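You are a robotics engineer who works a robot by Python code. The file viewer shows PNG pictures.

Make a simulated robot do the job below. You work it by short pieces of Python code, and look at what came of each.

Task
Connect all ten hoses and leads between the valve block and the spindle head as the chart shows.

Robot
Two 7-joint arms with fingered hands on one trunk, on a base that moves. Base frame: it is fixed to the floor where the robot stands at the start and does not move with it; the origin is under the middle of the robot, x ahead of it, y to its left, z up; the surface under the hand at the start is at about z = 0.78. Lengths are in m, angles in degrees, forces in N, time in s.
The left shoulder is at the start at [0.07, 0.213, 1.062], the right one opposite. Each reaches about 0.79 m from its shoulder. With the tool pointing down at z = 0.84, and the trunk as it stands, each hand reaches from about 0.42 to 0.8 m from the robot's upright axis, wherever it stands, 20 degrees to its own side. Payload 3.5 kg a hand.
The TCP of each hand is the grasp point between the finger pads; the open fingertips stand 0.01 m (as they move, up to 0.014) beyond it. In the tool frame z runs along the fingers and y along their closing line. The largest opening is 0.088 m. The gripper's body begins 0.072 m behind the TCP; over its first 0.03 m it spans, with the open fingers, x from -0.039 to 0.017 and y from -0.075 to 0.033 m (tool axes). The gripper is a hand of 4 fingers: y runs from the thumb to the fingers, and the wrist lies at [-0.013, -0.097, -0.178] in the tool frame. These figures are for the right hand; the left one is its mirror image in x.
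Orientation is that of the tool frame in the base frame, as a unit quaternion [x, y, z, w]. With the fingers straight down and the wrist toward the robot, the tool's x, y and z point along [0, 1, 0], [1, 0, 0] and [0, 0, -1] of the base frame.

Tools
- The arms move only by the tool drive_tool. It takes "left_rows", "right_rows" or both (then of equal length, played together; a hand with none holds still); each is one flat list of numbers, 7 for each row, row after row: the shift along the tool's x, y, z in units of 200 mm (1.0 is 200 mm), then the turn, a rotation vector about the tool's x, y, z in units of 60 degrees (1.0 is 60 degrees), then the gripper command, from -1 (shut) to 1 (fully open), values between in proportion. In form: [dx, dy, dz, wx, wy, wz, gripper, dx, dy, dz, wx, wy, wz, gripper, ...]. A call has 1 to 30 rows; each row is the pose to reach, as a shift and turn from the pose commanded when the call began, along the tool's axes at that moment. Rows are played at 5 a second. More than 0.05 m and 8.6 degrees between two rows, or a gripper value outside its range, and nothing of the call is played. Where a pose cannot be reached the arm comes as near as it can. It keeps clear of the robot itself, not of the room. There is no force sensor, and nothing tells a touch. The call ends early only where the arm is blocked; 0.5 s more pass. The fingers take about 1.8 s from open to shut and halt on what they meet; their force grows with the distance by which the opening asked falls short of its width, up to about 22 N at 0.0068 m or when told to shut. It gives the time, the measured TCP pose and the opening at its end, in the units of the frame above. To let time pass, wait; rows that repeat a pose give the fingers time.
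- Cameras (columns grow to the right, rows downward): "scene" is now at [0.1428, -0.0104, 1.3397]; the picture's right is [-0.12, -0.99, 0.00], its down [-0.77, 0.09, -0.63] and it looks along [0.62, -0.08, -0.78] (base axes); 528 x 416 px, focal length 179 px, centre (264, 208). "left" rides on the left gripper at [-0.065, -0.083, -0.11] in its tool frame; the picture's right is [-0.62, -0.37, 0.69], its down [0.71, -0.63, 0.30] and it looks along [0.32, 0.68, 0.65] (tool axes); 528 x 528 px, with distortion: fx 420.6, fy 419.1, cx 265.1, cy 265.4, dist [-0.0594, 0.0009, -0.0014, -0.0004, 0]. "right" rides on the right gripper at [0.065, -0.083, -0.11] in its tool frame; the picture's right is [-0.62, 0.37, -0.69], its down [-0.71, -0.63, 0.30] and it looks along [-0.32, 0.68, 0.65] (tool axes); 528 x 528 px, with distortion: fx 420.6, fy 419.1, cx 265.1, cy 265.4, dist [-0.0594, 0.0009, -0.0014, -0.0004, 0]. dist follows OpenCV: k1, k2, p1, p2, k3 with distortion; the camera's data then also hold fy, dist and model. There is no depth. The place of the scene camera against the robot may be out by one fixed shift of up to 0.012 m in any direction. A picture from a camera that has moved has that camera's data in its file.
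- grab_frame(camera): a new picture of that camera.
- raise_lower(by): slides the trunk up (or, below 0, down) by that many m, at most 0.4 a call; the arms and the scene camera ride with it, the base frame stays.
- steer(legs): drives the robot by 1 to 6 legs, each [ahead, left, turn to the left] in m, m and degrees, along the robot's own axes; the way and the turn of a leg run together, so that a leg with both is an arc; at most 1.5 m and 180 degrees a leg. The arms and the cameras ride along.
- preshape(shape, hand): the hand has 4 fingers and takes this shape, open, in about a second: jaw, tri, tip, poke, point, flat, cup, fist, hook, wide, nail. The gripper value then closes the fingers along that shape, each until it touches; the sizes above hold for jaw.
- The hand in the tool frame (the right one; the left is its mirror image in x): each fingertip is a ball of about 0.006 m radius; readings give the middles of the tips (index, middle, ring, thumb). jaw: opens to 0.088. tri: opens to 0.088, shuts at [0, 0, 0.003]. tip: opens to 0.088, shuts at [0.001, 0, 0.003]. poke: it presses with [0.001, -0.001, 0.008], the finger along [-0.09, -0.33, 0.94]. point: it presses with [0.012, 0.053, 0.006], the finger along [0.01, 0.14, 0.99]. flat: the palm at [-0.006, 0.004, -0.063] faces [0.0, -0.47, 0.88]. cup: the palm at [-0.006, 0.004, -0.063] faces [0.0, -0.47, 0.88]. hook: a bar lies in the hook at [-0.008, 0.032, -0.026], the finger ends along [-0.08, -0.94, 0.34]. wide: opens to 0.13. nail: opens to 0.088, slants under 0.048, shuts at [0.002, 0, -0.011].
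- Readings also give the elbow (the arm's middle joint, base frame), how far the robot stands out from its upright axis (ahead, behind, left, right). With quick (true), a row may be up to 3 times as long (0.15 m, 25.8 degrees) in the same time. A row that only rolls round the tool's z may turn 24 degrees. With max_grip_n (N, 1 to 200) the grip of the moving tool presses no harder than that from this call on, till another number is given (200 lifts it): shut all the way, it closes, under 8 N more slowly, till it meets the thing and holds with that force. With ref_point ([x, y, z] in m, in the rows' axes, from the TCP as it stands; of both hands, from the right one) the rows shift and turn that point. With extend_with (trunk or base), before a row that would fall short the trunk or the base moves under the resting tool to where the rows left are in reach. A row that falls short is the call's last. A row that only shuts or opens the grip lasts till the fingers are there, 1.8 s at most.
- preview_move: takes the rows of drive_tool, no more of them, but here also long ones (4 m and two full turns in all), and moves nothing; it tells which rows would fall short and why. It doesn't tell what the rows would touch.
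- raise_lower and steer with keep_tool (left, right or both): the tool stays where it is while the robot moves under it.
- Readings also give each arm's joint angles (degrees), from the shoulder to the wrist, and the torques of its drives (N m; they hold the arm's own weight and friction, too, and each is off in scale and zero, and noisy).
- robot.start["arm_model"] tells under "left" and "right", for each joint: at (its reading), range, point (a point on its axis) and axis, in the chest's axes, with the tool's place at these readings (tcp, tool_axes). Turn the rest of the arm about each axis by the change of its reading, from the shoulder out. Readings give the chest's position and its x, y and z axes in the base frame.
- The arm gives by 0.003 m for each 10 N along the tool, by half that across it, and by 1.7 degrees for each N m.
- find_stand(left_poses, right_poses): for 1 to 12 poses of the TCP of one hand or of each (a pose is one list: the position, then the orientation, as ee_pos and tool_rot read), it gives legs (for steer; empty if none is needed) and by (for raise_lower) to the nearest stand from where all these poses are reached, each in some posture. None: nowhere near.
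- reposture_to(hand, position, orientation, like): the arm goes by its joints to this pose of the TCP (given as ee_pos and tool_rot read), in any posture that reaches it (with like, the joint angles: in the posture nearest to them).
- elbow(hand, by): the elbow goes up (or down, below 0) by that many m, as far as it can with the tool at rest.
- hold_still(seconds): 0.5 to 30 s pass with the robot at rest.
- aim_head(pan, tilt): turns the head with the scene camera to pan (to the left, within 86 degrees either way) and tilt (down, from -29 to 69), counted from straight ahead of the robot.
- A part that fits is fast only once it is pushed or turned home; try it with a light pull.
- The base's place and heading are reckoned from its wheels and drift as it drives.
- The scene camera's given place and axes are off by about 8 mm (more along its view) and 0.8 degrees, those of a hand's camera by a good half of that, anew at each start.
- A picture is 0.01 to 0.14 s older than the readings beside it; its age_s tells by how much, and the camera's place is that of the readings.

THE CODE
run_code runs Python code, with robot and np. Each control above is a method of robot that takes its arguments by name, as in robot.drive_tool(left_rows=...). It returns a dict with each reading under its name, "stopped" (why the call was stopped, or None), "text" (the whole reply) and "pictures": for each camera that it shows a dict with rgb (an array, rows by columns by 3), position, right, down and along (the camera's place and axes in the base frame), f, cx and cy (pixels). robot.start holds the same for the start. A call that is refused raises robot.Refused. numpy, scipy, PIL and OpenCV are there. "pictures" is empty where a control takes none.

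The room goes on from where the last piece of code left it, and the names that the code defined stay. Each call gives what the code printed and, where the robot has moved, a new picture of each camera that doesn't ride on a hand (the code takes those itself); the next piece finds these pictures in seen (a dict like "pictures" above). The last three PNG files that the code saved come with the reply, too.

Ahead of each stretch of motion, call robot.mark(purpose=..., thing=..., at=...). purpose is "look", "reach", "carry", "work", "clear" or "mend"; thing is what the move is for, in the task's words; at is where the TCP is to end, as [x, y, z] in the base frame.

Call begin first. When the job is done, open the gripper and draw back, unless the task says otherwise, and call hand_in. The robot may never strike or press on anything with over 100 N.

Request:
begin()

```text
The code runs in /workdir/runs/start0.
time_s: 0.0
left_ee_pos: [0.5172, 0.2202, 1.1223]
left_tool_rot: [0.707, 0.707, -0.001, -0.001]
left_opening: 0.0877
left_shape: jaw
left_fingertips: [[-0.0049, 0.0494, 0.0018], [0.0088, 0.0499, 0.0027], [0.0223, 0.0501, 0.0003], [0.0001, -0.0494, 0.0009]]
left_joint angles: [166.0, 25.6, 33.5, 96.6, 49.5, -30.4, -25.5]
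left_joint torques: [8.14, -2.44, 3.39, -5.3, -0.31, 0.39, -0.05]
left_elbow: [0.1578, 0.3268, 1.3204]
right_ee_pos: [0.5349, -0.1727, 1.0612]
right_tool_rot: [0.707, 0.707, -0.001, -0.002]
right_opening: 0.0876
right_shape: jaw
right_fingertips: [[0.0054, 0.0492, 0.0025], [-0.009, 0.0504, 0.0033], [-0.0233, 0.0499, 0.0], [-0.0002, -0.0504, 0.0012]]
right_joint angles: [167.4, 3.7, 10.5, 104.2, 11.6, -26.3, -1.2]
right_joint torques: [9.06, 0.06, 0.29, -6.02, 0.08, 0.54, -0.15]
right_elbow: [0.1624, -0.2248, 1.3423]
trunk travel left (down, up): [-0.625, 0.215]
robot x, y, heading: [-0.0015, -0.0006, 0.1]
stands out: [0.599, 0.265, 0.401, 0.279]
chest position: [0.0037, -0.0004, 1.0611]
chest axes: [[1.0, 0.0, -0.0026], [0.0, 1.0, -0.0004], [0.0026, 0.0004, 1.0]]
head pan, tilt: [-7.0, 51.1]
at 0 s; pictures: scene
```

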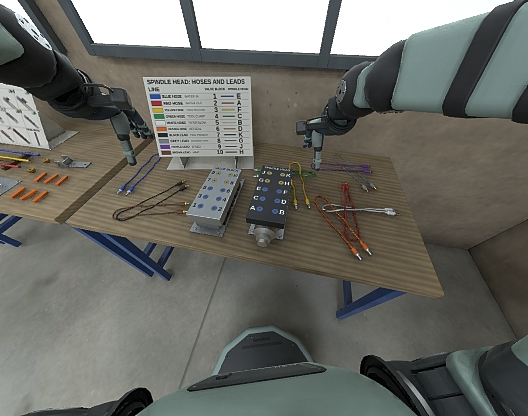

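```python
import numpy as np, cv2, os
from PIL import Image
print(robot.start.keys())
print(robot.start['arm_model'])
for k,v in robot.start.items():
    if k not in('pictures','arm_model','text'): print(k,v)
p=robot.start['pictures']['scene']
print({k:v for k,v in p.items() if k!='rgb'})
Image.fromarray(p['rgb']).crop((90,60,420,280)).resize((1650,1100),Image.LANCZOS).save('s0.png')
for c in ('left','right'):
    r=robot.grab_frame(camera=c)
    print(r.keys())
    q=r['pictures'][c]
    print({k:v for k,v in q.items() if k!='rgb'})
    Image.fromarray(q['rgb']).resize((1056,1056),Image.LANCZOS).save(c+'0.png')
print(os.listdir('.'))
```

```text
dict_keys(['stopped', 'text', 'time_s', 'left_ee_pos', 'left_tool_rot', 'left_opening', 'left_shape', 'left_fingertips', 'left_joint angles', 'left_joint torques', 'left_elbow', 'right_ee_pos', 'right_tool_rot', 'right_opening', 'right_shape', 'right_fingertips', 'right_joint angles', 'right_joint torques', 'right_elbow', 'trunk travel left (down, up)', 'robot x, y, heading', 'stands out', 'chest position', 'chest axes', 'head pan, tilt', 'pictures', 'arm_model'])
{'left': {'at': [166.04, 25.57, 33.53, 96.62, 49.49, -30.38, -25.49], 'range': [[-66.0, 170.0], [-23.0, 147.0], [-147.0, 147.0], [2.0, 144.0], [-84.0, 84.0], [-115.0, 115.0], [-172.0, 172.0]], 'point': [[0.0672, 0.145, 0.0004], [0.0672, 0.2125, 0.0004], [0.0863, 0.2507, 0.078], [0.1558, 0.3254, 0.2599], [0.3501, 0.2154, 0.2699], [0.4141, 0.2311, 0.2402], [0.4474, 0.2312, 0.1964]], 'axis': [[0.0, -1.0, -0.0004], [-0.9711, -0.0001, 0.2387], [-0.2153, -0.4313, -0.8762], [0.4505, 0.7521, -0.4809], [0.3138, 0.3709, 0.874], [0.3427, -0.9027, 0.26], [-0.6051, -0.0004, 0.7961]], 'slides': [False, False, False, False, False, False, False], 'tcp': [0.5118, 0.2186, 0.0628], 'tool_axes':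 [[-0.0001, 1.0, 0.0004], [1.0, 0.0001, 0.0042], [0.0042, 0.0004, -1.0]]}, 'right': {'at': [167.37, 3.7, 10.51, 104.2, 11.61, -26.31, -1.16], 'range': [[-66.0, 170.0], [-23.0, 147.0], [-147.0, 147.0], [2.0, 144.0], [-84.0, 84.0], [-115.0, 115.0], [-172.0, 172.0]], 'point': [[0.0672, -0.1458, 0.0003], [0.0672, -0.2133, 0.0003], [0.0863, -0.219, 0.0865], [0.1587, -0.2272, 0.2819], [0.3667, -0.185, 0.2117], [0.4314, -0.1857, 0.1795], [0.4647, -0.1857, 0.1357]], 'axis': [[0.0, -1.0, -0.0004], [0.9764, 0.0001, -0.2162], [0.2157, -0.065, 0.9743], [-0.1644, 0.9811, 0.1018], [-0.4452, 0.0183, -0.8953], [-0.016, -0.9998, -0.0125], [0.6052, 0.0002, -0.7961]], 'slides': [False, False, False, False, False, False, False], 'tcp': [0.529, -0.173, 0.0021], 'tool_axes': [[0.0, 1.0, 0.0003], [1.0, 0.0, 0.0042], [0.0042, 0.0003, -1.0]]}}
stopped None
time_s 0.0
left_ee_pos [0.5172, 0.2202, 1.1223]
left_tool_rot [0.707, 0.707, -0.001, -0.001]
left_opening 0.0877
left_shape jaw
left_fingertips [[-0.0049, 0.0494, 0.0018], [0.0088, 0.0499, 0.0027], [0.0223, 0.0501, 0.0003], [0.0001, -0.0494, 0.0009]]
left_joint angles [166.0, 25.6, 33.5, 96.6, 49.5, -30.4, -25.5]
left_joint torques [8.14, -2.44, 3.39, -5.3, -0.31, 0.39, -0.05]
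left_elbow [0.1578, 0.3268, 1.3204]
right_ee_pos [0.5349, -0.1727, 1.0612]
right_tool_rot [0.707, 0.707, -0.001, -0.002]
right_opening 0.0876
right_shape jaw
right_fingertips [[0.0054, 0.0492, 0.0025], [-0.009, 0.0504, 0.0033], [-0.0233, 0.0499, 0.0], [-0.0002, -0.0504, 0.0012]]
right_joint angles [167.4, 3.7, 10.5, 104.2, 11.6, -26.3, -1.2]
right_joint torques [9.06, 0.06, 0.29, -6.02, 0.08, 0.54, -0.15]
right_elbow [0.1624, -0.2248, 1.3423]
trunk travel left (down, up) [-0.625, 0.215]
robot x, y, heading [-0.0015, -0.0006, 0.1]
stands out [0.599, 0.265, 0.401, 0.279]
chest position [0.0037, -0.0004, 1.0611]
chest axes [[1.0, 0.0, -0.0026], [0.0, 1.0, -0.0004], [0.0026, 0.0004, 1.0]]
head pan, tilt [-7.0, 51.1]
{'position': array([ 0.1428, -0.0104,  1.3397]), 'right': array([-1.216e-01, -9.926e-01,  7.000e-04]), 'down': array([-0.7745,  0.0945, -0.6255]), 'along': array([ 0.6208, -0.0766, -0.7802]), 'f': 178.9, 'cx': 264.0, 'cy': 208.0, 'age_s': 0.089}
dict_keys(['stopped', 'text', 'taken', 'pictures'])
{'position': array([0.4355, 0.1551, 1.232 ]), 'right': array([-0.3715, -0.6209, -0.6902]), 'down': array([-0.6311,  0.7142, -0.3028]), 'along': array([ 0.6809,  0.3231, -0.6572]), 'f': 420.6, 'cx': 265.1, 'cy': 265.4, 'fy': 419.1, 'dist': array([-0.0594,  0.0009, -0.0014, -0.0004,  0.    ]), 'model': 'radial', 'age_s': 0.076}
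dict_keys(['stopped', 'text', 'taken', 'pictures'])
{'position': array([ 0.4508, -0.1073,  1.17  ]), 'right': array([ 0.3688, -0.6205,  0.692 ]), 'down': array([-0.6304, -0.7141, -0.3043]), 'along': array([ 0.683 , -0.3241, -0.6547]), 'f': 420.6, 'cx': 265.1, 'cy': 265.4, 'fy': 419.1, 'dist': array([-0.0594,  0.0009, -0.0014, -0.0004,  0.    ]), 'model': 'radial', 'age_s': 0.102}
['now.json', '.link', 's0.png', 'left0.png', '.new', '.mark', '.shown', 'right0.png', 'printed.txt', 'pics']
at 0 s; pictures: s0.png, left0.png, right0.png
```

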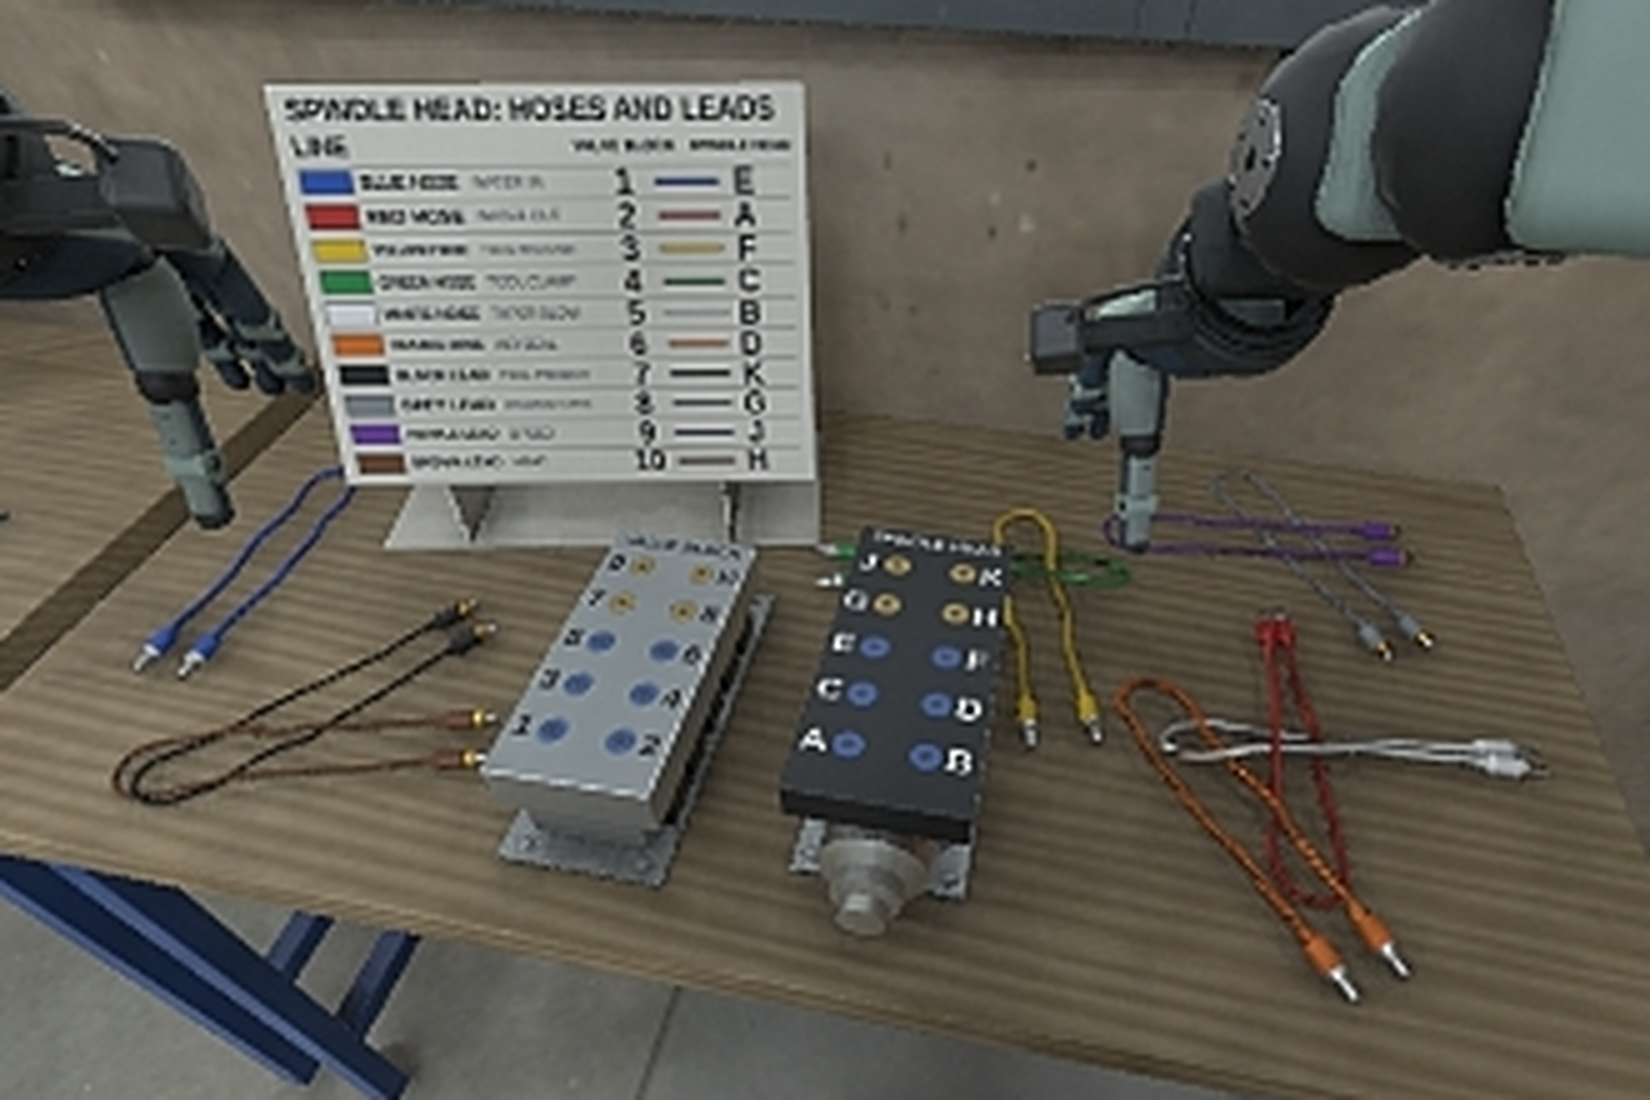

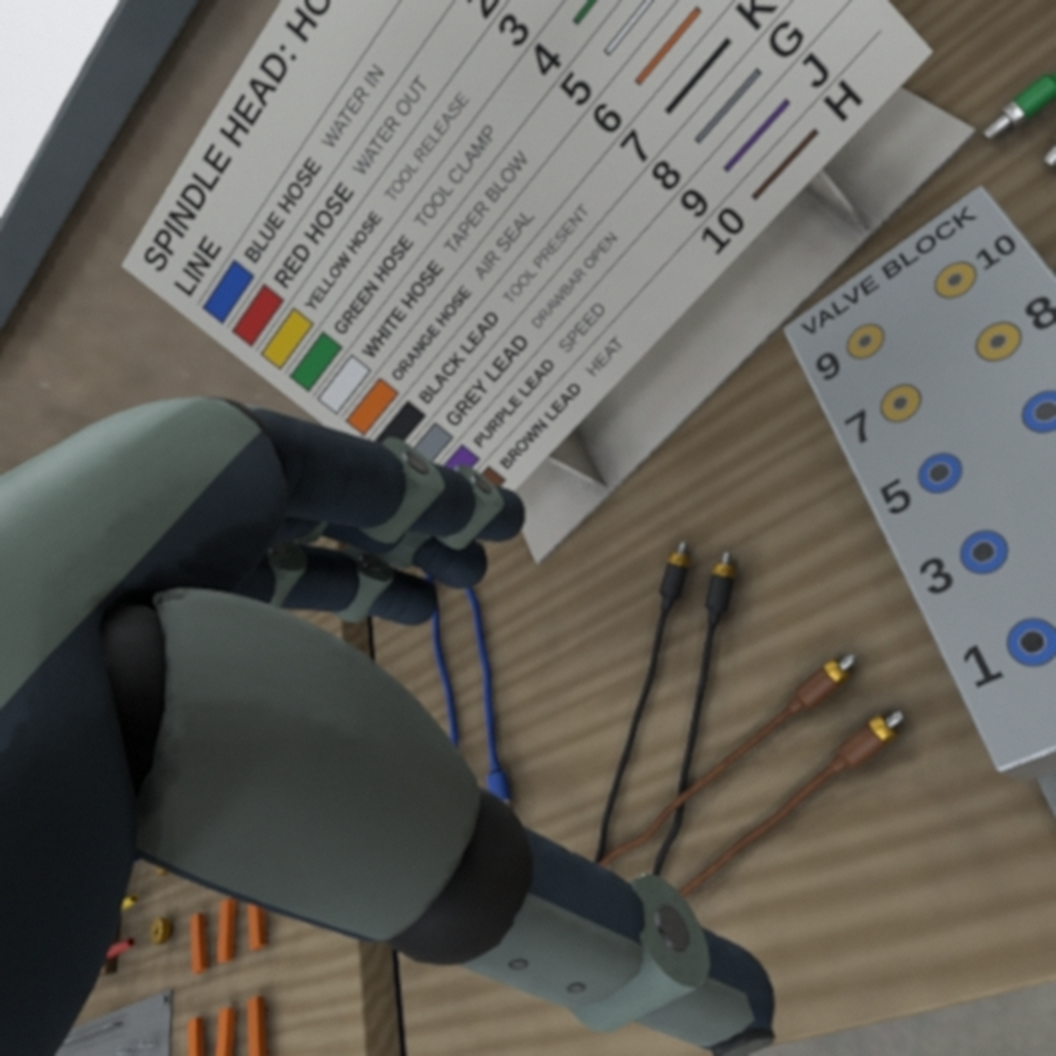

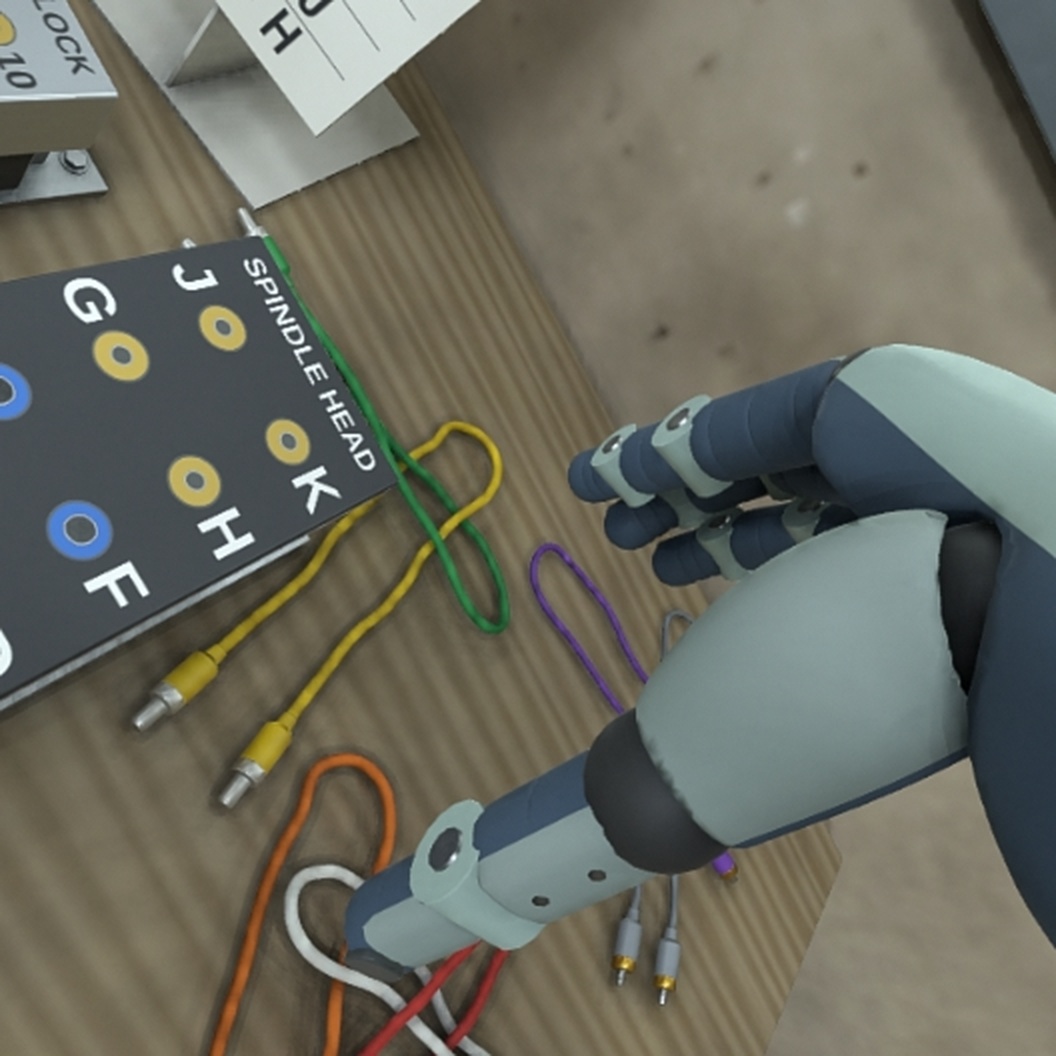

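```python
import time
from scipy.spatial.transform import Rotation as Rot
from scipy.optimize import least_squares
np.set_printoptions(precision=4,suppress=True,linewidth=160)
def camR(c): return np.array([c['right'],c['down'],c['along']],float).T
def Kd(c):
    K=np.array([[c['f'],0,c['cx']],[0,c.get('fy',c['f']),c['cy']],[0,0,1.]])
    return K,np.array(c.get('dist',np.zeros(5)),float)
def ray(c,uv):
    K,d=Kd(c)
    n=cv2.undistortPoints(np.array(uv,float).reshape(1,1,2),K,d).ravel()
    v=camR(c)@np.array([n[0],n[1],1.]); return np.array(c['position'],float),v/np.linalg.norm(v)
def proj(c,P):
    K,d=Kd(c); P=np.atleast_2d(P).astype(float)
    Q=(P-c['position'])@camR(c)
    uv,_=cv2.projectPoints(Q,np.zeros(3),np.zeros(3),K,d)
    return uv.reshape(-1,2).squeeze()
def onz(c,uv,z):
    o,v=ray(c,uv); return o+v*(z-o[2])/v[2]
def tri(obs):
    A=np.zeros((3,3));b=np.zeros(3);rs=[]
    for c,uv in obs:
        o,v=ray(c,uv);M=np.eye(3)-np.outer(v,v);A+=M;b+=M@o;rs.append((o,M))
    P=np.linalg.solve(A,b)
    return P,[np.linalg.norm(M@(P-o)) for o,M in rs]
def grab(c): return robot.grab_frame(camera=c)['pictures'][c]
def crop(c,box,s,name,grid=None):
    im=c['rgb'] if isinstance(c,dict) else c
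    x0,y0,x1,y1=[int(round(v)) for v in box]
    I=Image.fromarray(im).crop((x0,y0,x1,y1)).resize((int((x1-x0)*s),int((y1-y0)*s)),Image.BICUBIC)
    A=np.array(I)
    if grid:
        for x in range((x0//grid+1)*grid,x1,grid):
            X=int((x-x0+.5)*s);cv2.line(A,(X,0),(X,8),(255,255,0),1);cv2.putText(A,str(x),(X-12,20),0,.4,(255,255,0),1)
        for y in range((y0//grid+1)*grid,y1,grid):
            Y=int((y-y0+.5)*s);cv2.line(A,(0,Y),(8,Y),(255,255,0),1);cv2.putText(A,str(y),(10,Y+4),0,.4,(255,255,0),1)
    if name: Image.fromarray(A).save(name)
    return A
def avg(cn,n=6):
    ps=[grab(cn) for i in range(n)]
    c=dict(ps[-1]);c['rgb']=np.mean([p['rgb'].astype(float) for p in ps],0).round().astype(np.uint8);return c
S0=avg('scene');L0=avg('left');R0=avg('right')
print(np.abs(S0['rgb'].astype(int)-robot.start['pictures']['scene']['rgb']).mean())
crop(S0,(170,150,320,260),10,'a.png',10)
crop(S0,(135,70,260,165),10,'b.png',10)
crop(S0,(280,145,410,270),10,'c.png',10)
```

```text
0.6360479797979798
at 0 s; pictures: a.png, b.png, c.png
```

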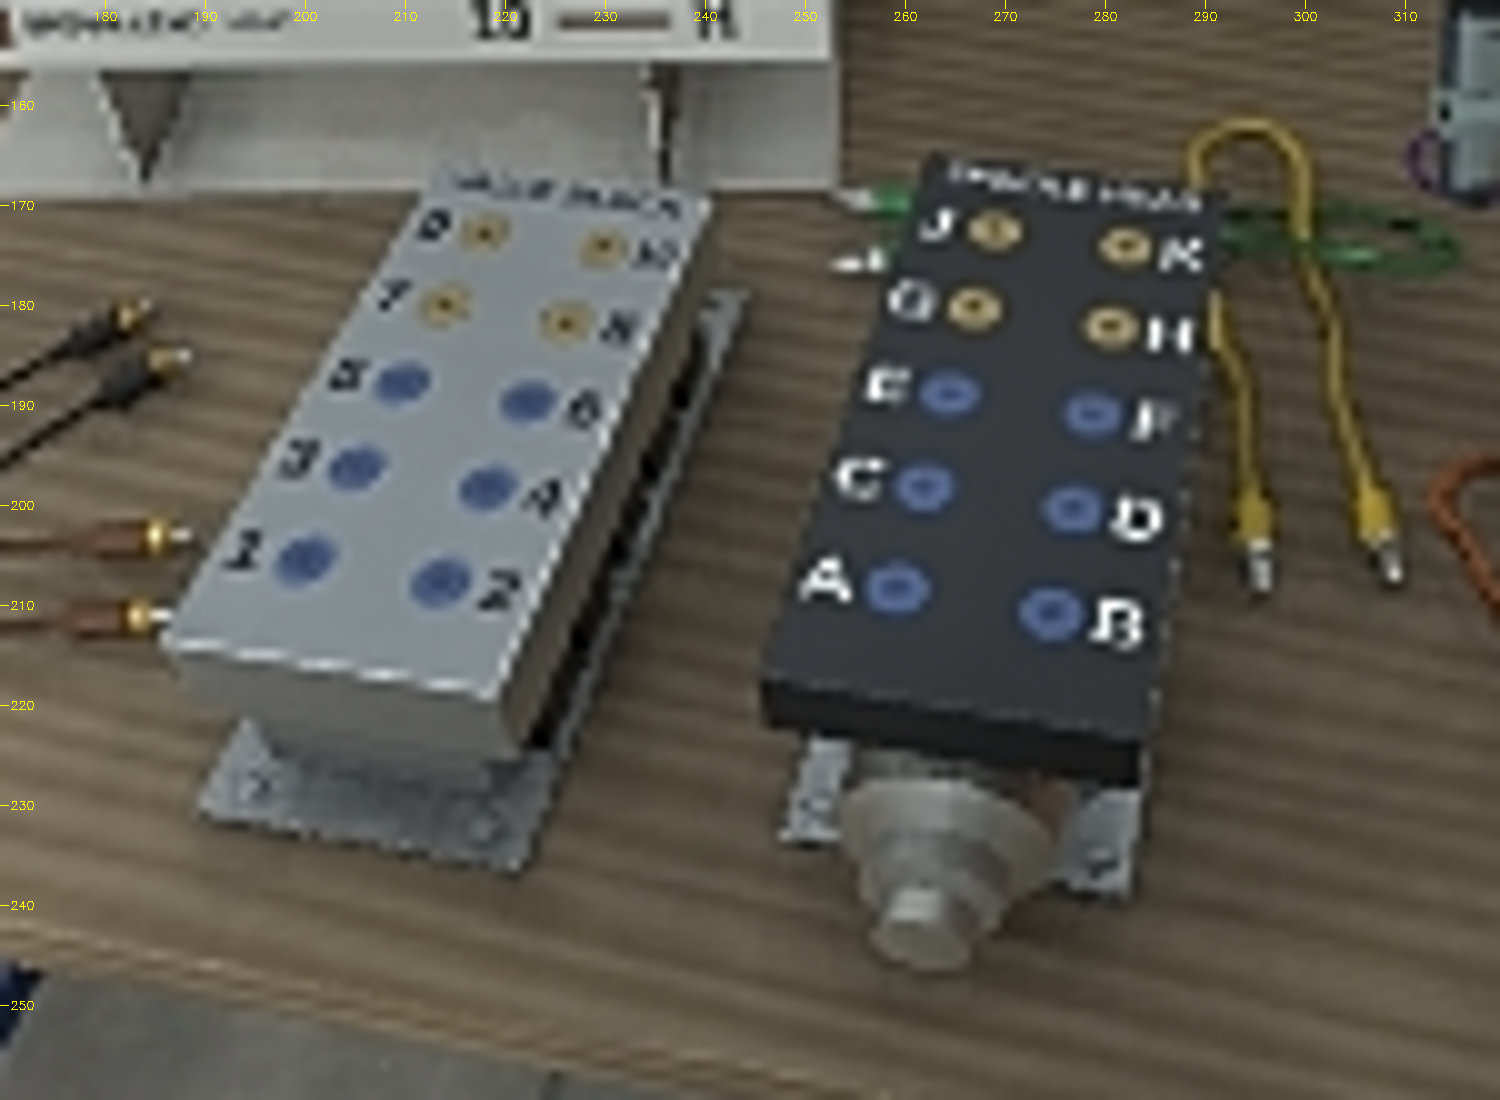

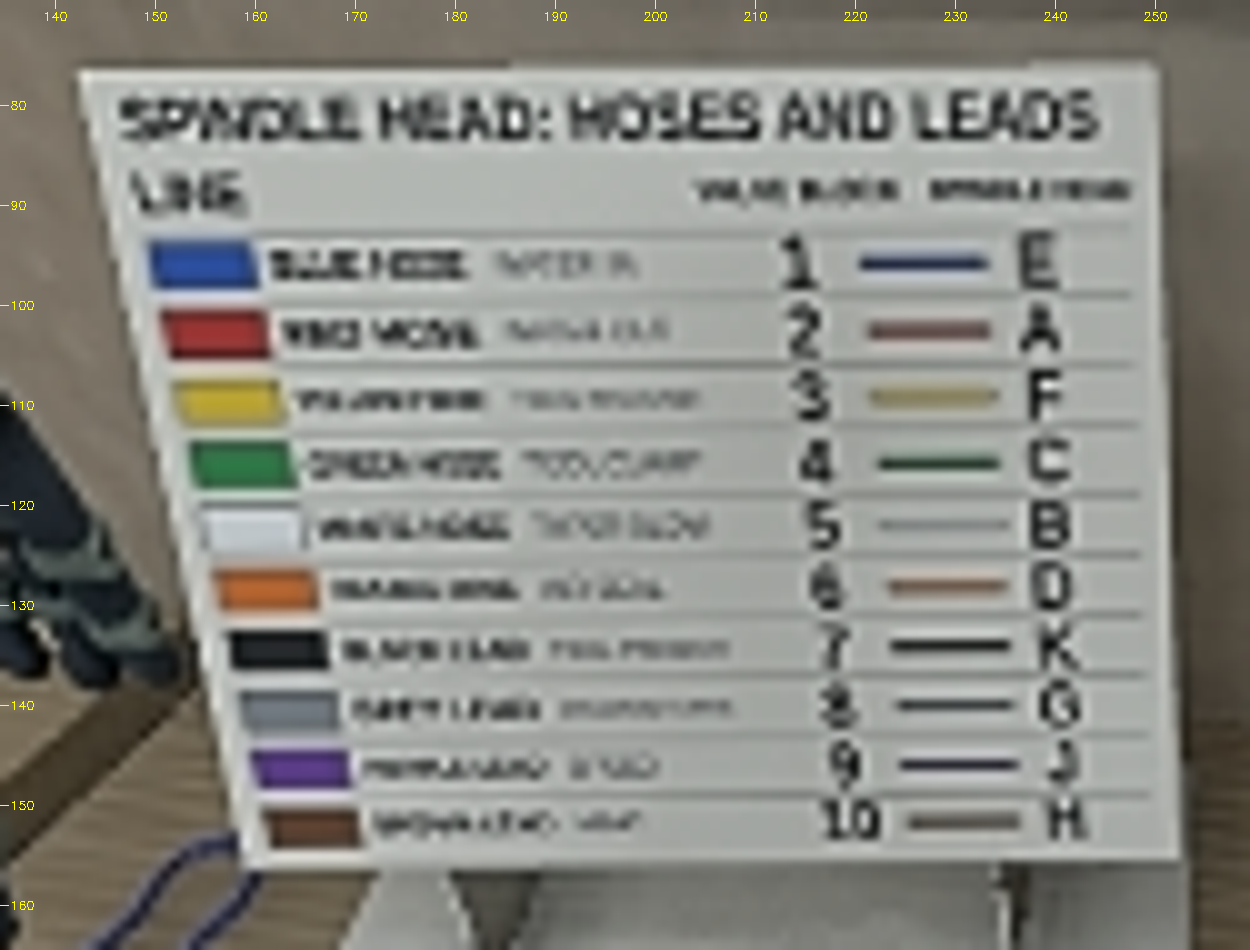

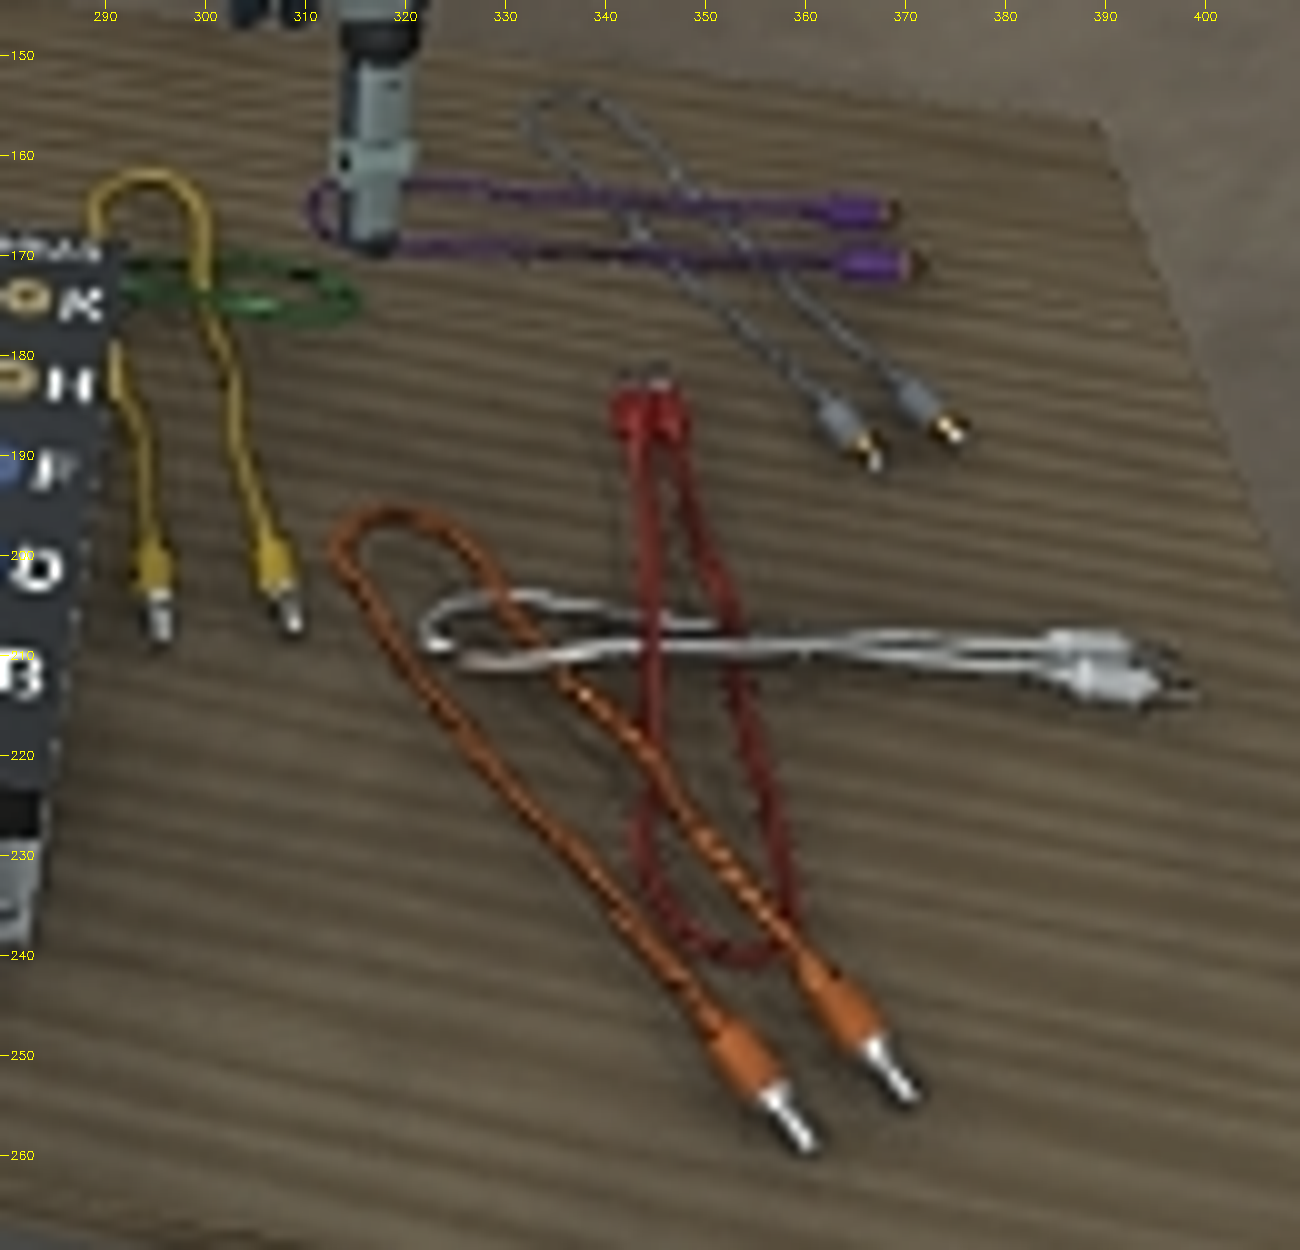

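```python
sp={'1':(200.0,205.5),'2':(213.6,207.7),'3':(205.1,196.2),'4':(218.1,198.3),'5':(209.7,187.7),'6':(222.3,189.7),'7':(214.0,179.9),'8':(226.2,181.8),'9':(217.9,172.7),'10':(229.9,174.2),
'A':(259.2,208.2),'B':(274.6,210.8),'C':(262.0,198.2),'D':(276.7,200.4),'E':(264.5,188.8),'F':(278.7,190.9),'G':(266.9,180.3),'H':(280.5,182.2),'J':(269.0,172.6),'K':(282.1,174.1)}
h=lambda p:(p[0]/2-.25,p[1]/2-.25)
lp={'9':(865,341),'10':(955,279),'7':(900,403),'8':(998,341),'5':(940,472),'6':(1046,411),'3':(983,551),'1':(1032,642)}
rp={'J':(222,328),'K':(288,441),'G':(121,355),'H':(194,481),'F':(79,529),'E':(3,391)}
for k in lp: print(k,*tri([(S0,sp[k]),(L0,h(lp[k]))]))
for k in rp: print(k,*tri([(S0,sp[k]),(R0,h(rp[k]))]))
print('green tip',tri([(L0,h((988,134))),(R0,h((243,211)))]),tri([(S0,(253.5,169)),(R0,h((243,211)))]))
print('yellow tip',tri([(S0,(295.8,208.5)),(R0,h((138,726)))]),tri([(S0,(309,207.5)),(R0,h((226,803)))]))
print('brown',tri([(S0,(185,202.8)),(L0,h((838,669)))]),tri([(S0,(183.8,210.8)),(L0,h((882,727)))]))
print('valve corner',tri([(L0,h((982,187))),(R0,h((117,95)))]))
crop(L0,(300,240,470,400),7,'a.png',10)
crop(R0,(0,130,200,420),5,'b.png',10)
crop(S0,(95,140,200,235),10,'c.png',10)
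```

```text
9 [0.7383 0.1118 0.8497] [np.float64(0.004352516449030529), np.float64(0.004352516449030143)]
10 [0.7238 0.0621 0.8489] [np.float64(0.0040079179515618395), np.float64(0.004007917951561952)]
7 [0.6929 0.1253 0.8524] [np.float64(0.004519660948442239), np.float64(0.004519660948442365)]
8 [0.6781 0.0764 0.851 ] [np.float64(0.003560863442643835), np.float64(0.0035608634426437503)]
5 [0.6473 0.1384 0.8561] [np.float64(0.004257740845648178), np.float64(0.004257740845648039)]
6 [0.6331 0.0903 0.8541] [np.float64(0.0035352065683509847), np.float64(0.003535206568350889)]
3 [0.604  0.1518 0.8577] [np.float64(0.004169130539843589), np.float64(0.004169130539843576)]
1 [0.5601 0.1653 0.8598] [np.float64(0.004070328509462321), np.float64(0.004070328509462428)]
J [ 0.6661 -0.0875  0.9025] [np.float64(0.00868216509002794), np.float64(0.00868216509002785)]
K [ 0.6647 -0.137   0.8889] [np.float64(0.008616648494555254), np.float64(0.008616648494555306)]
G [ 0.6286 -0.0744  0.8984] [np.float64(0.008425978536429577), np.float64(0.008425978536429577)]
H [ 0.623  -0.1235  0.8862] [np.float64(0.008164950647854528), np.float64(0.008164950647854555)]
F [ 0.5797 -0.1095  0.8855] [np.float64(0.007755579139846085), np.float64(0.007755579139846112)]
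E [ 0.5924 -0.0613  0.8913] [np.float64(0.007746952284627223), np.float64(0.007746952284627039)]
green tip (array([ 0.8188, -0.0277,  0.8024]), [np.float64(0.007193396977878091), np.float64(0.007193396977878002)]) (array([ 0.7953, -0.0379,  0.8233]), [np.float64(0.009432820364999286), np.float64(0.009432820364999374)])
yellow tip (array([ 0.589 , -0.1917,  0.7576]), [np.float64(0.0070709963483548905), np.float64(0.007070996348354824)]) (array([ 0.5911, -0.2511,  0.7508]), [np.float64(0.006072912902589332), np.float64(0.006072912902589435)])
brown (array([0.6344, 0.2472, 0.7999]), [np.float64(0.003881484910183222), np.float64(0.003881484910183215)]) (array([0.5972, 0.2486, 0.7957]), [np.float64(0.004906472808639203), np.float64(0.00490647280863914)])
valve corner (array([0.739 , 0.0249, 0.8697]), [np.float64(0.0065124201578330146), np.float64(0.0065124201578328)])
at 0 s; pictures: a.png, b.png, c.png
```

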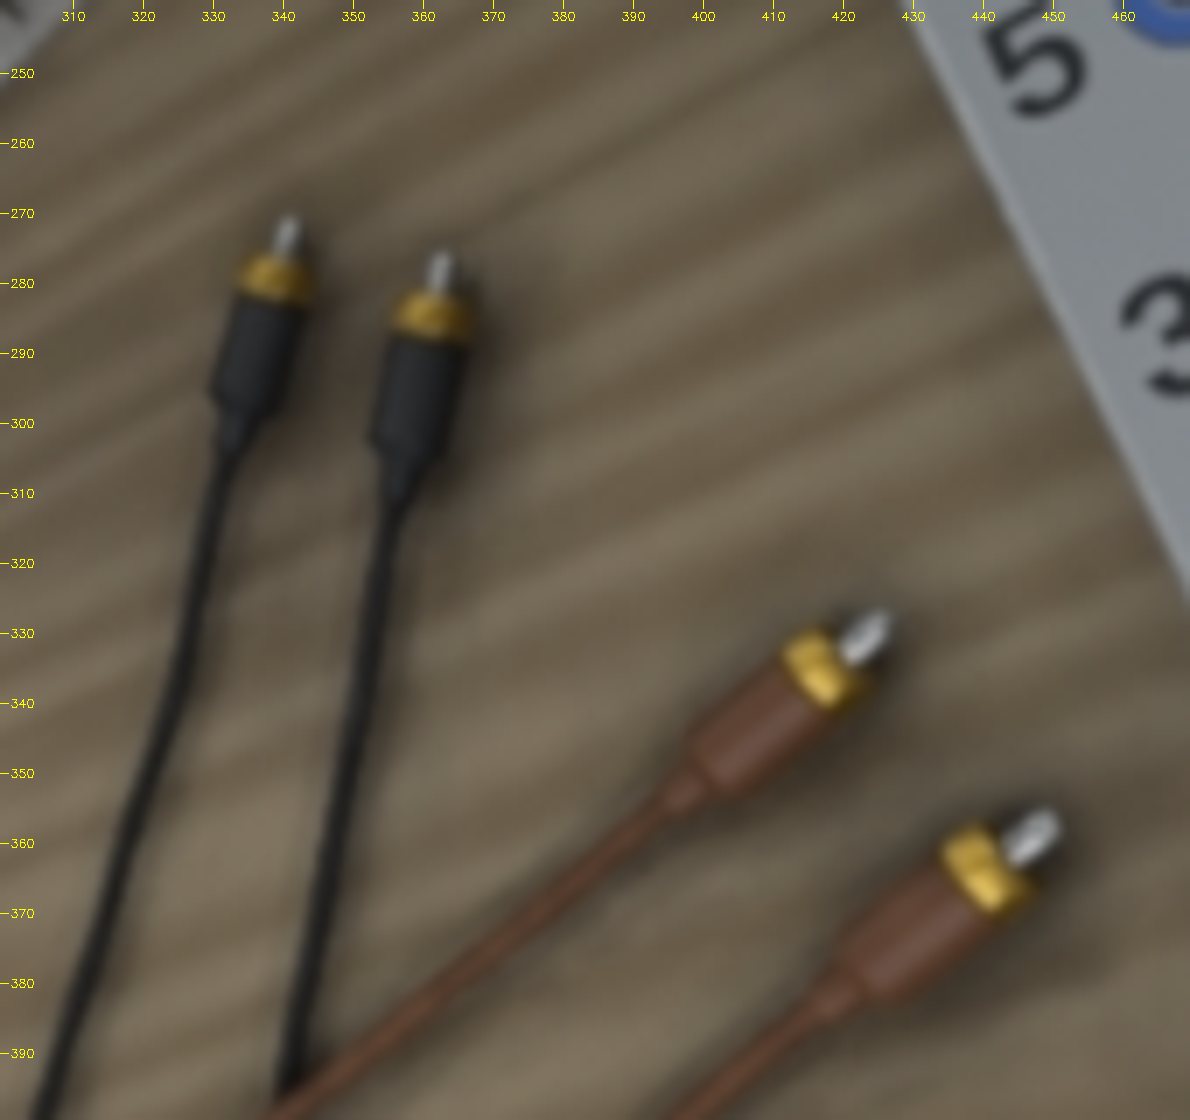

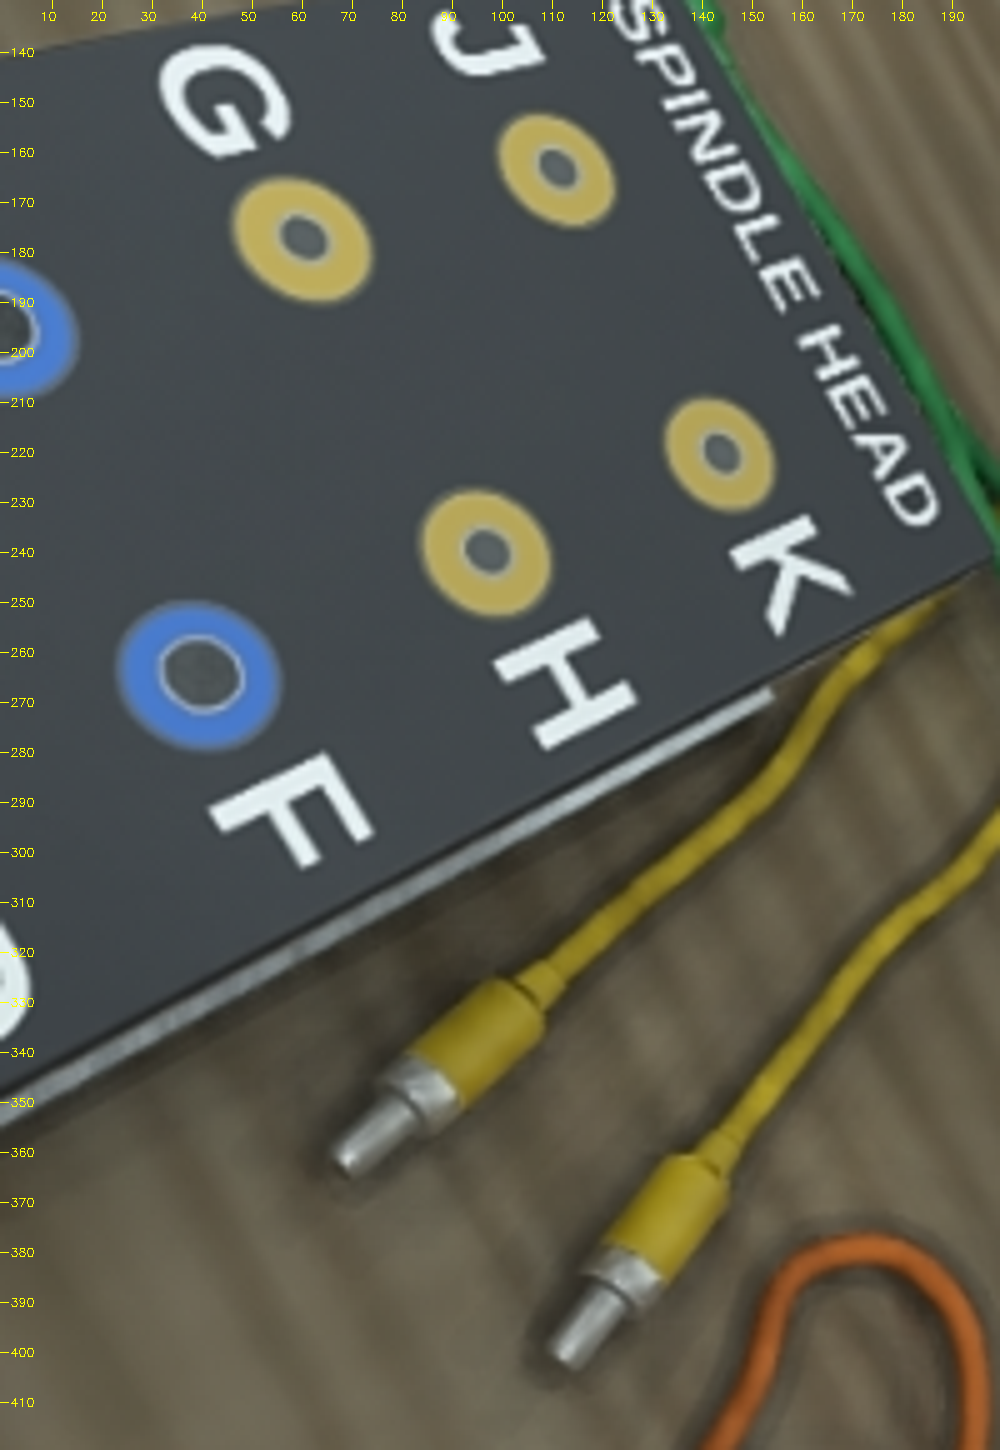

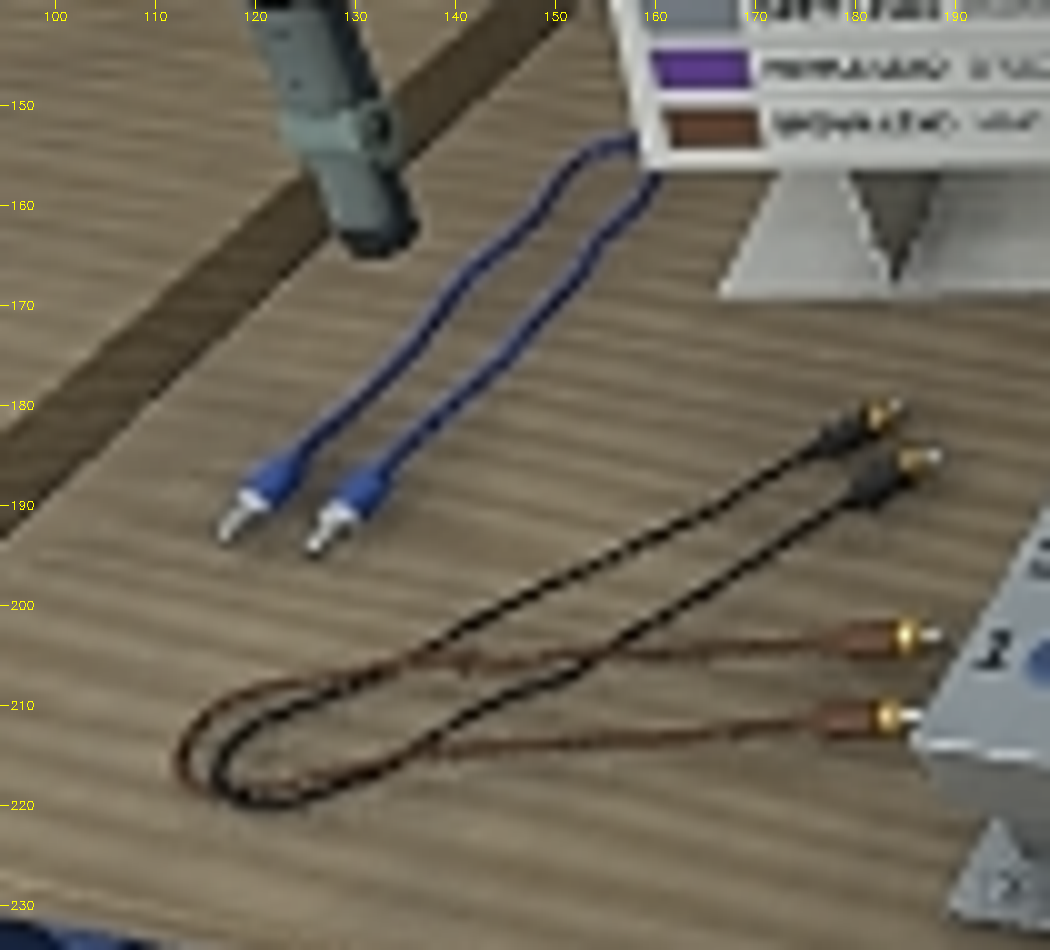

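```python
def corr(c,d):
    # d: 6-vector, translation and rotation in camera axes
    R=camR(c); R2=R@Rot.from_rotvec(d[3:]).as_matrix()
    o=dict(c); o['position']=np.array(c['position'])+R@d[:3]; o['right'],o['down'],o['along']=R2.T; return o
VN=['1','2','3','4','5','6','7','8','9','10']; SN=list('ABCDEFGHJK')
def grid(g,px,py):
    x,y,z,yaw=g; ex=np.array([np.cos(yaw),np.sin(yaw),0]); ey=np.array([-np.sin(yaw),np.cos(yaw),0])
    return [np.array([x,y,z])+ex*px*(i//2-2)+ey*py*(.5-i%2) for i in range(10)]
extra=[ # (cam,uv) lists, height above table or None
 ([('L',h((988,134))),('R',h((243,211))),('S',(253.5,169))],.007),
 ([('S',(295.8,208.5)),('R',(69,361.5))],.007),
 ([('S',(309,207.5)),('R',(112.5,400.5))],.007),
 ([('S',(185,202.8)),('L',(417,335))],.007),
 ([('S',(183.4,210.9)),('L',(440,364))],.007),
 ([('S',(182.4,180.9)),('L',(339,279))],.007),
 ([('S',(185.8,185.3)),('L',(361.5,284.5))],.007),
 ([('S',(366,189)),('R',h((624,964)))],.007),
 ([('S',(374,187)),('R',h((666,984)))],.007),
 ([('L',h((982,187))),('R',h((117,95))),('S',(240.6,169.3))],None),
 ([('L',h((976,131))),('R',h((256,207))),('S',(253.2,168.3))],.003),
 ([('L',h((932,51))),('R',h((318,135))),('S',(252.7,155.3))],None),
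 ([('L',h((539,562))),('S',(166.3,169))],.003),
 ([('R',h((842,858))),('S',(389.3,156.6))],0.),
]
def unpack(x): return dict(S=x[0:6],L=x[6:12],R=x[12:18]),x[18:22],x[22:26],x[26],x[27],x[28],x[29:].reshape(-1,3)
C0=dict(S=S0,L=L0,R=R0)
def res(x):
    D,gv,gs,px,py,zt,PE=unpack(x); C={k:corr(C0[k],D[k]) for k in D}; r=[]
    P=dict(zip(VN+SN,grid(gv,px,py)+grid(gs,px,py)))
    for k in sp: r+=list((proj(C['S'],P[k])-sp[k])/.2)
    for k in lp: r+=list((proj(C['L'],P[k])-h(lp[k]))/.5)
    for k in rp: r+=list((proj(C['R'],P[k])-h(rp[k]))/.5)
    for (ob,hh),p in zip(extra,PE):
        for cn,uv in ob: r+=list((proj(C[cn],p)-uv)/(.6 if cn=='S' else 1.2))
        if hh is not None: r.append((p[2]-zt-hh)/.002)
    r+=list(D['S'][:3]/.009)+list(D['S'][3:]/.01)
    for k in 'LR': r+=list(D[k][:3]/.004)+list(D[k][3:]/.007)
    r.append((zt-.78)/.01)
    return np.array(r)
x0=np.r_[np.zeros(18),.63,.11,.87,-.29,.58,-.08,.88,-.29,.045,.05,.78,np.concatenate([tri([(C0[a],b) for a,b in ob])[0] for ob,_ in extra])]
s=least_squares(res,x0); D0,gv,gs,px,py,zt,PE=unpack(s.x)
print(s.cost,len(s.fun));print(D0,gv,gs,np.degrees([gv[3],gs[3]]),px,py,zt);print(PE)
sd=np.sqrt(np.diag(np.linalg.inv(s.jac.T@s.jac)));print(sd[:29])
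Sc=corr(S0,D0['S'])
print('table edge',[onz(Sc,p,zt) for p in [(0,212),(170,242),(443,296),(389.3,156.6),(66,221)]])
pl={'blue1':((122.5,186.5),(116.8,193.6)),'blue2':((132,187.5),(125.7,194.5)),'black1':((176.5,184),(184.5,179.8)),'black2':((179.5,189),(188.5,184.8)),
'brown1':((178,203.3),(188.5,202.8)),'brown2':((176,211.3),(186.5,210.8)),'yellow1':((294.5,199),(295.8,208.5)),'yellow2':((306,198),(309,207.5)),
'orange1':((352,247),(360.5,259)),'orange2':((361.5,242.5),(371,254.3)),'white1':((384.5,209),(396.5,210)),'white2':((386.5,211.5),(399,214)),
'red1':((342.5,188),(341.5,181.5)),'red2':((346.5,188),(345,182)),'grey1':((362,184.5),(367.3,191)),'grey2':((369.5,182.8),(375.5,188.7)),'purple1':((362,165.6),(371,165.8)),'purple2':((363.5,170.7),(373,171)),'green1':((262,169.8),(253,169)),'green2':((262,175.3),(252.7,175.7))}
for k,(a,b) in pl.items():
    A=onz(Sc,a,zt+.007);B=onz(Sc,b,zt+.007);print(k,A,B,round(np.degrees(np.arctan2(*(B-A)[1::-1]))),round(np.linalg.norm(B-A),3))
```

```text
22.220937204541464 163
{'S': array([-0.0032, -0.004 ,  0.0012, -0.0012, -0.0074, -0.0135]), 'L': array([-0.0013, -0.0007,  0.0021,  0.0053, -0.0056,  0.0002]), 'R': array([-0.0005,  0.0032, -0.0015, -0.0119, -0.0064, -0.0057])} [ 0.64    0.1193  0.8608 -0.3042] [ 0.5802 -0.0822  0.8938 -0.3031] [-17.4315 -17.3645] 0.04428193518429135 0.050283379286876095 0.7817680433648774
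[[ 0.8288 -0.0304  0.7886]
 [ 0.572  -0.1816  0.7885]
 [ 0.5702 -0.2347  0.7887]
 [ 0.6448  0.2569  0.789 ]
 [ 0.6038  0.2573  0.7888]
 [ 0.7778  0.2903  0.7889]
 [ 0.7458  0.2706  0.7891]
 [ 0.6439 -0.5076  0.789 ]
 [ 0.6528 -0.5494  0.7891]
 [ 0.7454  0.0243  0.8598]
 [ 0.8423 -0.0312  0.7844]
 [ 0.8419 -0.0316  0.8569]
 [ 0.8779  0.385   0.7847]
 [ 0.868  -0.7438  0.7813]]
[0.0035 0.004  0.0051 0.0045 0.0044 0.0042 0.0033 0.0031 0.0031 0.0048 0.0054 0.0051 0.0031 0.0031 0.0031 0.0044 0.0048 0.0046 0.0047 0.0035 0.0055 0.005
 0.004  0.0034 0.0051 0.0051 0.0007 0.0007 0.0065]
table edge [array([0.679 , 0.9716, 0.7818]), array([0.4753, 0.2833, 0.7818]), array([ 0.2151, -0.5359,  0.7818]), array([ 0.8653, -0.7443,  0.7818]), array([0.6068, 0.6915, 0.7818])]
blue1 [0.7695 0.544  0.7888] [0.7277 0.5516 0.7888] 170 0.042
blue2 [0.7588 0.5009 0.7888] [0.7184 0.5125 0.7888] 164 0.042
black1 [0.7613 0.3135 0.7888] [0.7855 0.283  0.7888] -52 0.039
black2 [0.7282 0.2946 0.7888] [0.7507 0.2601 0.7888] -57 0.041
brown1 [0.6462 0.2856 0.7888] [0.6445 0.244  0.7888] -92 0.042
brown2 [0.6053 0.2855 0.7888] [0.6036 0.2454 0.7888] -92 0.04
yellow1 [ 0.6203 -0.1868  0.7888] [ 0.5705 -0.1812  0.7888] 174 0.05
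yellow2 [ 0.6208 -0.2354  0.7888] [ 0.5701 -0.2345  0.7888] 179 0.051
orange1 [ 0.3878 -0.3339  0.7888] [ 0.3443 -0.3438  0.7888] -167 0.045
orange2 [ 0.4005 -0.3734  0.7888] [ 0.3561 -0.3853  0.7888] -165 0.046
white1 [ 0.5316 -0.5293  0.7888] [ 0.522  -0.5737  0.7888] -102 0.045
white2 [ 0.519  -0.5305  0.7888] [ 0.5024 -0.5722  0.7888] -112 0.045
red1 [ 0.6614 -0.4082  0.7888] [ 0.7016 -0.4194  0.7888] -15 0.042
red2 [ 0.6596 -0.4256  0.7888] [ 0.6968 -0.4338  0.7888] -12 0.038
grey1 [ 0.6735 -0.5026  0.7888] [ 0.6329 -0.5074  0.7888] -173 0.041
grey2 [ 0.6805 -0.5409  0.7888] [ 0.6425 -0.5494  0.7888] -167 0.039
purple1 [ 0.8004 -0.5619  0.7888] [ 0.7944 -0.6051  0.7888] -98 0.044
purple2 [ 0.7629 -0.5518  0.7888] [ 0.7562 -0.5959  0.7888] -99 0.045
green1 [ 0.819  -0.072   0.7888] [ 0.8293 -0.0297  0.7888] 76 0.044
green2 [ 0.7799 -0.0681  0.7888] [ 0.7815 -0.025   0.7888] 88 0.043
at 0 s; pictures: none, as the robot has not moved
```

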